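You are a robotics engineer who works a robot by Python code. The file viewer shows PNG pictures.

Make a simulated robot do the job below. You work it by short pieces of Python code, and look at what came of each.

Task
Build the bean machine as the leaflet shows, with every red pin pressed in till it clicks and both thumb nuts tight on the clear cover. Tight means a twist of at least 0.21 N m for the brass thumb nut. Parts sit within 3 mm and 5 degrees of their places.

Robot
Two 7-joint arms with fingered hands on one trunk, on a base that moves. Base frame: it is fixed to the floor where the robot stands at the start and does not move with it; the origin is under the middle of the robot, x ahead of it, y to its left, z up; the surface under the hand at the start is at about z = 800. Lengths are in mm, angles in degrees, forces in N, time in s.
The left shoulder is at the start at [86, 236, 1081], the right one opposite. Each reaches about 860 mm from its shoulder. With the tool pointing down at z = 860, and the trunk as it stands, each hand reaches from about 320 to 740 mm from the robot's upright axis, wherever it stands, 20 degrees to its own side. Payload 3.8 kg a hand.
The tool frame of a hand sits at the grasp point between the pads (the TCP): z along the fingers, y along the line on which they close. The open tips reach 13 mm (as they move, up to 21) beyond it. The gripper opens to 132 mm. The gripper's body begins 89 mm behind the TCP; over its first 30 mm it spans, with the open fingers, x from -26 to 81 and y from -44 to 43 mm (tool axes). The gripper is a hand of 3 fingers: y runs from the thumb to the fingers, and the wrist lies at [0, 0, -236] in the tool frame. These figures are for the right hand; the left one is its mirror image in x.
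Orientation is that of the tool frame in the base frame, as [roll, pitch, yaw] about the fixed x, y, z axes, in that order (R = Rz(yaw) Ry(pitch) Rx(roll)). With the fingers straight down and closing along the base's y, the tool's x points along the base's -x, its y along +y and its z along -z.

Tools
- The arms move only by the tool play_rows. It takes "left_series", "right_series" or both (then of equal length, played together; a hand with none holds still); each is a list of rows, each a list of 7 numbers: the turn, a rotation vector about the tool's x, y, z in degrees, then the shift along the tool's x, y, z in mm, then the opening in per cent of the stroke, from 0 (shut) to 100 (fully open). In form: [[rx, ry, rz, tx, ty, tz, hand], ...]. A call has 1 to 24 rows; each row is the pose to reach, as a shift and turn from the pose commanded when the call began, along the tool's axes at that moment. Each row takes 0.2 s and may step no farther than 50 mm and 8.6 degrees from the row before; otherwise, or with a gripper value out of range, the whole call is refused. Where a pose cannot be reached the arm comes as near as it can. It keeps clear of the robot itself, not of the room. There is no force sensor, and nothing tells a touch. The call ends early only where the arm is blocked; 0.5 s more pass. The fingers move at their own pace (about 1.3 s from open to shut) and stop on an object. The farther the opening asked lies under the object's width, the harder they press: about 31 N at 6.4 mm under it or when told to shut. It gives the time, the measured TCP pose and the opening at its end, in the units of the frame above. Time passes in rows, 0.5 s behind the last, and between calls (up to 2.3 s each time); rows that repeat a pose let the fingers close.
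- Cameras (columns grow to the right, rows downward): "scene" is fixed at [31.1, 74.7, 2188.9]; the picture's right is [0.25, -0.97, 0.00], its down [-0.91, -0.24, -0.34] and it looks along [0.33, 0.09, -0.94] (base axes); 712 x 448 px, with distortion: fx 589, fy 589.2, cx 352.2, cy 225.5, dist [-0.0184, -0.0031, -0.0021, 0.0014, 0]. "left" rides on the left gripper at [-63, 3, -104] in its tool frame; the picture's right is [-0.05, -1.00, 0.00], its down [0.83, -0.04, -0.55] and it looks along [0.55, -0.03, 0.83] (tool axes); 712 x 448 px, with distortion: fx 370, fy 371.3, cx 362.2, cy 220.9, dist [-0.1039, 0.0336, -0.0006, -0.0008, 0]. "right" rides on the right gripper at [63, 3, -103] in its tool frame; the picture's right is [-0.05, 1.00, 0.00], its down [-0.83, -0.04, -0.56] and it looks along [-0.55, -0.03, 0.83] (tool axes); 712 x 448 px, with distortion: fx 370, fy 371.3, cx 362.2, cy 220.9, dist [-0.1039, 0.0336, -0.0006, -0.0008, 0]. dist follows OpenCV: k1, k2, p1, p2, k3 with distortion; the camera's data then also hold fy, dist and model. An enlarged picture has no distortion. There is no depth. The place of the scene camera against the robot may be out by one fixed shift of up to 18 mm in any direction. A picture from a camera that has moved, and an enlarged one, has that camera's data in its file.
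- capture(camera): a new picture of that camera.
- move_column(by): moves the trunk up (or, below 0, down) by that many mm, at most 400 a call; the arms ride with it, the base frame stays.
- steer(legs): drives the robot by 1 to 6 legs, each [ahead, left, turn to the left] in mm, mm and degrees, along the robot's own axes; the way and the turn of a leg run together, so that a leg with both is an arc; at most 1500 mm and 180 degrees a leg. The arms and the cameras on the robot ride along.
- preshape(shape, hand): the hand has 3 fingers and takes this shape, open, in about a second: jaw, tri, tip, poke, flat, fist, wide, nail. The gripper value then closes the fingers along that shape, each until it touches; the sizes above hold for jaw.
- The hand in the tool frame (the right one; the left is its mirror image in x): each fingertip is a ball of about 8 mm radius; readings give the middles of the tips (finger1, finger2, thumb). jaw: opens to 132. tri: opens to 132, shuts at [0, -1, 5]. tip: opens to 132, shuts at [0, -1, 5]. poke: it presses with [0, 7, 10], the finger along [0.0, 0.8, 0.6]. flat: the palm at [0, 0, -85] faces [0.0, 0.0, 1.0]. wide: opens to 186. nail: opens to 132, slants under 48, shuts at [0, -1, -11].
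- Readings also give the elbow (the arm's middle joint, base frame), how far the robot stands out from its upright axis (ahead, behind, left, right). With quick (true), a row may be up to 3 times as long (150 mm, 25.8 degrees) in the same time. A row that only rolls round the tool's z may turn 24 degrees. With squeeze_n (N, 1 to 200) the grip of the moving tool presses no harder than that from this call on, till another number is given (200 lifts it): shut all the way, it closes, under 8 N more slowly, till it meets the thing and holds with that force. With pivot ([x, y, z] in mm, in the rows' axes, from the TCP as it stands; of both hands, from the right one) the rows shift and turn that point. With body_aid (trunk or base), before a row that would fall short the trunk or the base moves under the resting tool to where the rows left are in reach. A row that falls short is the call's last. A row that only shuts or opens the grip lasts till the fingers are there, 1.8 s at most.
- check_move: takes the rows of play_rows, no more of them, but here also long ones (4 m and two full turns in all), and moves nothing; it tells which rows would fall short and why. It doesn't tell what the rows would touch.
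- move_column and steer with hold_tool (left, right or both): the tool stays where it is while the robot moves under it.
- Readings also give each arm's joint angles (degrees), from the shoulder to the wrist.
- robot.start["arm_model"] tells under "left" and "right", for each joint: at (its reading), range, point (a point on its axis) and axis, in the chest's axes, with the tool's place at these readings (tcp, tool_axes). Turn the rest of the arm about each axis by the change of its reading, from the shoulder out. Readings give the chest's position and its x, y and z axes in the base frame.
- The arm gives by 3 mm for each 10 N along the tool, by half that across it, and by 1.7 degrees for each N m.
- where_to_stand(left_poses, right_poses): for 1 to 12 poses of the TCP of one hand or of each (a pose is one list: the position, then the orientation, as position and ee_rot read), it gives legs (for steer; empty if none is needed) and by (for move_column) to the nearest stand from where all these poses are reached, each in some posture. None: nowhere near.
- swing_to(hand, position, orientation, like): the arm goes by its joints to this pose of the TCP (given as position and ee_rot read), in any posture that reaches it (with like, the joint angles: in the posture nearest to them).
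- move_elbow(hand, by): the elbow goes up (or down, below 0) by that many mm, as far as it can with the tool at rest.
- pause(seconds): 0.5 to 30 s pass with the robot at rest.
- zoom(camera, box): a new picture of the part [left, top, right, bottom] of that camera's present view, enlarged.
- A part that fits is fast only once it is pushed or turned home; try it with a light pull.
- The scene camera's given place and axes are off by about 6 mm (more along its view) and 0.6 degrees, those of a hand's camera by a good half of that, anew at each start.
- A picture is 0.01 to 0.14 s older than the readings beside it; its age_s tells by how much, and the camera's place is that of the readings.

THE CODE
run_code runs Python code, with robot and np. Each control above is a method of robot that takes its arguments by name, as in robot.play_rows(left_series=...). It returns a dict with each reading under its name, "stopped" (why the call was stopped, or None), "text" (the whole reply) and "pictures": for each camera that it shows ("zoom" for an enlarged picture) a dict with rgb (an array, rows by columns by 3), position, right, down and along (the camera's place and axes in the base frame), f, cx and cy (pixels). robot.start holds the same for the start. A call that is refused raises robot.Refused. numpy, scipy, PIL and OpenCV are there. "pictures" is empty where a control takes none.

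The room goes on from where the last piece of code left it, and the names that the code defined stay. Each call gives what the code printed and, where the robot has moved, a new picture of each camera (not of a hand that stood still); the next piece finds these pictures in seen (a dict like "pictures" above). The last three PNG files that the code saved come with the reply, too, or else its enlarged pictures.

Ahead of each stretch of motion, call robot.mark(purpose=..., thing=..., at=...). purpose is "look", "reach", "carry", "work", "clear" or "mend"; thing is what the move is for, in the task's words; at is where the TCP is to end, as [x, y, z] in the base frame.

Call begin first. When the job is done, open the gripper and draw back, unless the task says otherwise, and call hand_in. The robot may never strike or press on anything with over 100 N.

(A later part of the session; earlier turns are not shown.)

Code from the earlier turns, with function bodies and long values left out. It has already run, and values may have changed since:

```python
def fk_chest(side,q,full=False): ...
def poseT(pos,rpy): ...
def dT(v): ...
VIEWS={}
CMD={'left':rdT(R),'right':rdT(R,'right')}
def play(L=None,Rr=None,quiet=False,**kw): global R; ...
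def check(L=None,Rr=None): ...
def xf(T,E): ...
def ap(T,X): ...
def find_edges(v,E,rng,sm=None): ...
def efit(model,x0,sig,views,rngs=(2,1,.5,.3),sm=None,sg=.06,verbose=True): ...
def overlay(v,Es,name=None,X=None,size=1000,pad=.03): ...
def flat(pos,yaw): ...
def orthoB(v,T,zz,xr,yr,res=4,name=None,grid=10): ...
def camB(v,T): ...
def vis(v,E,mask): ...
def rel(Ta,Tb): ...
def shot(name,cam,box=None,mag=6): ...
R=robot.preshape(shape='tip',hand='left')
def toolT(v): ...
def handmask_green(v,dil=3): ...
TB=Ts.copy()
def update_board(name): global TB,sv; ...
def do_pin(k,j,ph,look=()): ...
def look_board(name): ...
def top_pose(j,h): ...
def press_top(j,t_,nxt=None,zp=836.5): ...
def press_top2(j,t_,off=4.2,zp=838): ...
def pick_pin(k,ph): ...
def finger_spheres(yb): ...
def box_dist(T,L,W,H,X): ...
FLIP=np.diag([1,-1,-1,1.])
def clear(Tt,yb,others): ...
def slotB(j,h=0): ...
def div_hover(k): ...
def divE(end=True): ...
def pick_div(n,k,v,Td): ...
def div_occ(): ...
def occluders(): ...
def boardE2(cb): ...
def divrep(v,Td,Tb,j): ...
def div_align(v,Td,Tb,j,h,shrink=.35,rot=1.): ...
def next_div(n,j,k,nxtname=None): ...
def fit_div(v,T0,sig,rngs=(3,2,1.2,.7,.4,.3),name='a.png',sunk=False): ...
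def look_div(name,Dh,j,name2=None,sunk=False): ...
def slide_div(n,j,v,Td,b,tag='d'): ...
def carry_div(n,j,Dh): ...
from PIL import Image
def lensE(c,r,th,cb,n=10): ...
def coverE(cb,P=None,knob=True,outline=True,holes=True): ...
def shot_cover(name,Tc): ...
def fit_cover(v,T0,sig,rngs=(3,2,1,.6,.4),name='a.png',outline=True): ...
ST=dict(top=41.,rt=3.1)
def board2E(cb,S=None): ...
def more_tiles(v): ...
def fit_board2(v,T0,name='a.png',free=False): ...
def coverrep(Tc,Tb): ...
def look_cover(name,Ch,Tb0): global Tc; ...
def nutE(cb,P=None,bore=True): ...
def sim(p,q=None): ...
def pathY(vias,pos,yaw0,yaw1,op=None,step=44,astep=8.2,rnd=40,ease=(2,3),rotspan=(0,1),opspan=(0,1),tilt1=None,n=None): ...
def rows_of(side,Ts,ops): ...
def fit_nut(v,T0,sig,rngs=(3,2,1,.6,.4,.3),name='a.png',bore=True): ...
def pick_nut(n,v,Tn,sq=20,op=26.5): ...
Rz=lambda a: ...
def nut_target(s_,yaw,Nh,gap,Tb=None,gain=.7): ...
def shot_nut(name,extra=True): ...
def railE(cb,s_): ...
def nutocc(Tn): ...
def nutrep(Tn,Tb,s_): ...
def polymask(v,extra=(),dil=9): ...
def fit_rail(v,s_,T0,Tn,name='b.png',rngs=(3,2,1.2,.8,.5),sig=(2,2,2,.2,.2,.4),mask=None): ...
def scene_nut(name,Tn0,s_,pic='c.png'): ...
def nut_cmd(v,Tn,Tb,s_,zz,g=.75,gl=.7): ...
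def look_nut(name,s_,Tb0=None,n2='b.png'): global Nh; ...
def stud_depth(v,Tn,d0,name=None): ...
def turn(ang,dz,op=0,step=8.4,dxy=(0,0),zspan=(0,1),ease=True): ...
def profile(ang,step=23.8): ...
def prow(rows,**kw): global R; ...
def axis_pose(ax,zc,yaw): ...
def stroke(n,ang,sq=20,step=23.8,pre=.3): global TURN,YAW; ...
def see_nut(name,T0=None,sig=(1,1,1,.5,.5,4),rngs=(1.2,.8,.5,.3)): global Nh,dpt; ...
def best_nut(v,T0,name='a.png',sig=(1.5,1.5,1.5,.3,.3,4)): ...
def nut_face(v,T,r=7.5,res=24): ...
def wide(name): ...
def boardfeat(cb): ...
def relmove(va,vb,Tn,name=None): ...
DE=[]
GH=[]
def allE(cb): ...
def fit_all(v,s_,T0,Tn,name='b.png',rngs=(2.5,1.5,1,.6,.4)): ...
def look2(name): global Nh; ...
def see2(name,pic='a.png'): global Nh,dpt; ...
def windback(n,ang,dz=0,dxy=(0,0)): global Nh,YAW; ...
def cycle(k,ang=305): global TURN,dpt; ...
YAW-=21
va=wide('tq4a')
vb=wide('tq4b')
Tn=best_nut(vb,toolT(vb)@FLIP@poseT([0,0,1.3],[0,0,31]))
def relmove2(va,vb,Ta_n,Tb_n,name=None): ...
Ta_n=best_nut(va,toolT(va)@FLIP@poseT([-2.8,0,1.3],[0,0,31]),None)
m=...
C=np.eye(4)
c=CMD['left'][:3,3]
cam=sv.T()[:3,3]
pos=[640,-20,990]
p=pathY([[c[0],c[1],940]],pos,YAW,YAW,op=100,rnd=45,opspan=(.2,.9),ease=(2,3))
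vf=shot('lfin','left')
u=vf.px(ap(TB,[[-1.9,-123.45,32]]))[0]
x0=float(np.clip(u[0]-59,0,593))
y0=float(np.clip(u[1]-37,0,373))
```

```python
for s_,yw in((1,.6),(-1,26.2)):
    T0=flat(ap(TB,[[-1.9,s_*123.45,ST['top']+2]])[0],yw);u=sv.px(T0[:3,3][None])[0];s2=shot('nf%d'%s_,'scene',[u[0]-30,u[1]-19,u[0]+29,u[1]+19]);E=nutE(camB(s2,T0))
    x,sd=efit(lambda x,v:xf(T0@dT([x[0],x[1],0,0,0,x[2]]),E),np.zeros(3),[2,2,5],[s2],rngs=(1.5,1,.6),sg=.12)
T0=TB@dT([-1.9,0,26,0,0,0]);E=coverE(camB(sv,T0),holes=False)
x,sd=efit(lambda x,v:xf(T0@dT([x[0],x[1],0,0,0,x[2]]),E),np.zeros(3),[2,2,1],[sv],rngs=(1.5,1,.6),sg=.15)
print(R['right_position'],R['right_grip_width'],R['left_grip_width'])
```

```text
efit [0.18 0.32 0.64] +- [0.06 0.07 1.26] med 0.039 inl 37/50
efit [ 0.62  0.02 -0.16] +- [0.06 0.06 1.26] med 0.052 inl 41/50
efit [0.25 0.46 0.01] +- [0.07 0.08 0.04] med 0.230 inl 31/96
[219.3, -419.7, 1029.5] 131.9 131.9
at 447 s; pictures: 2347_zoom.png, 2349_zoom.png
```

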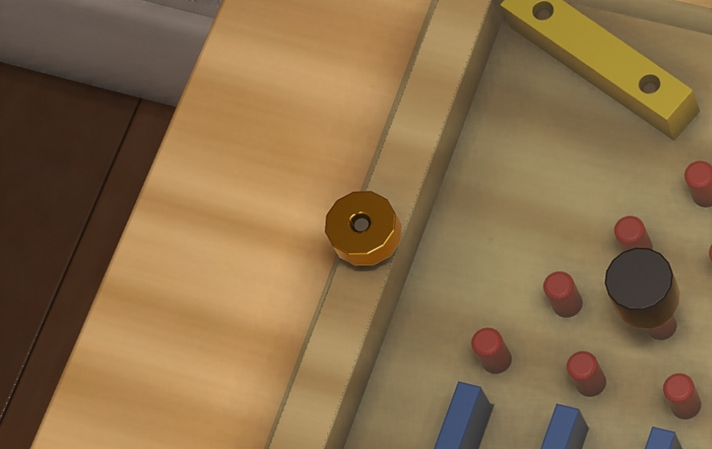

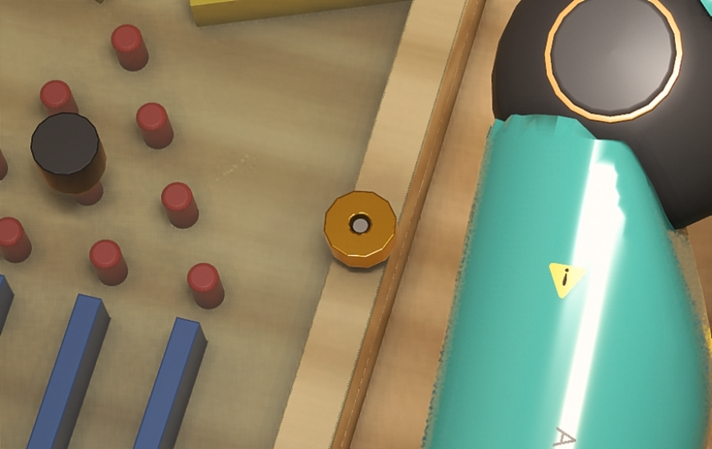

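Request:
hand_in()

```text
Handed in.
```

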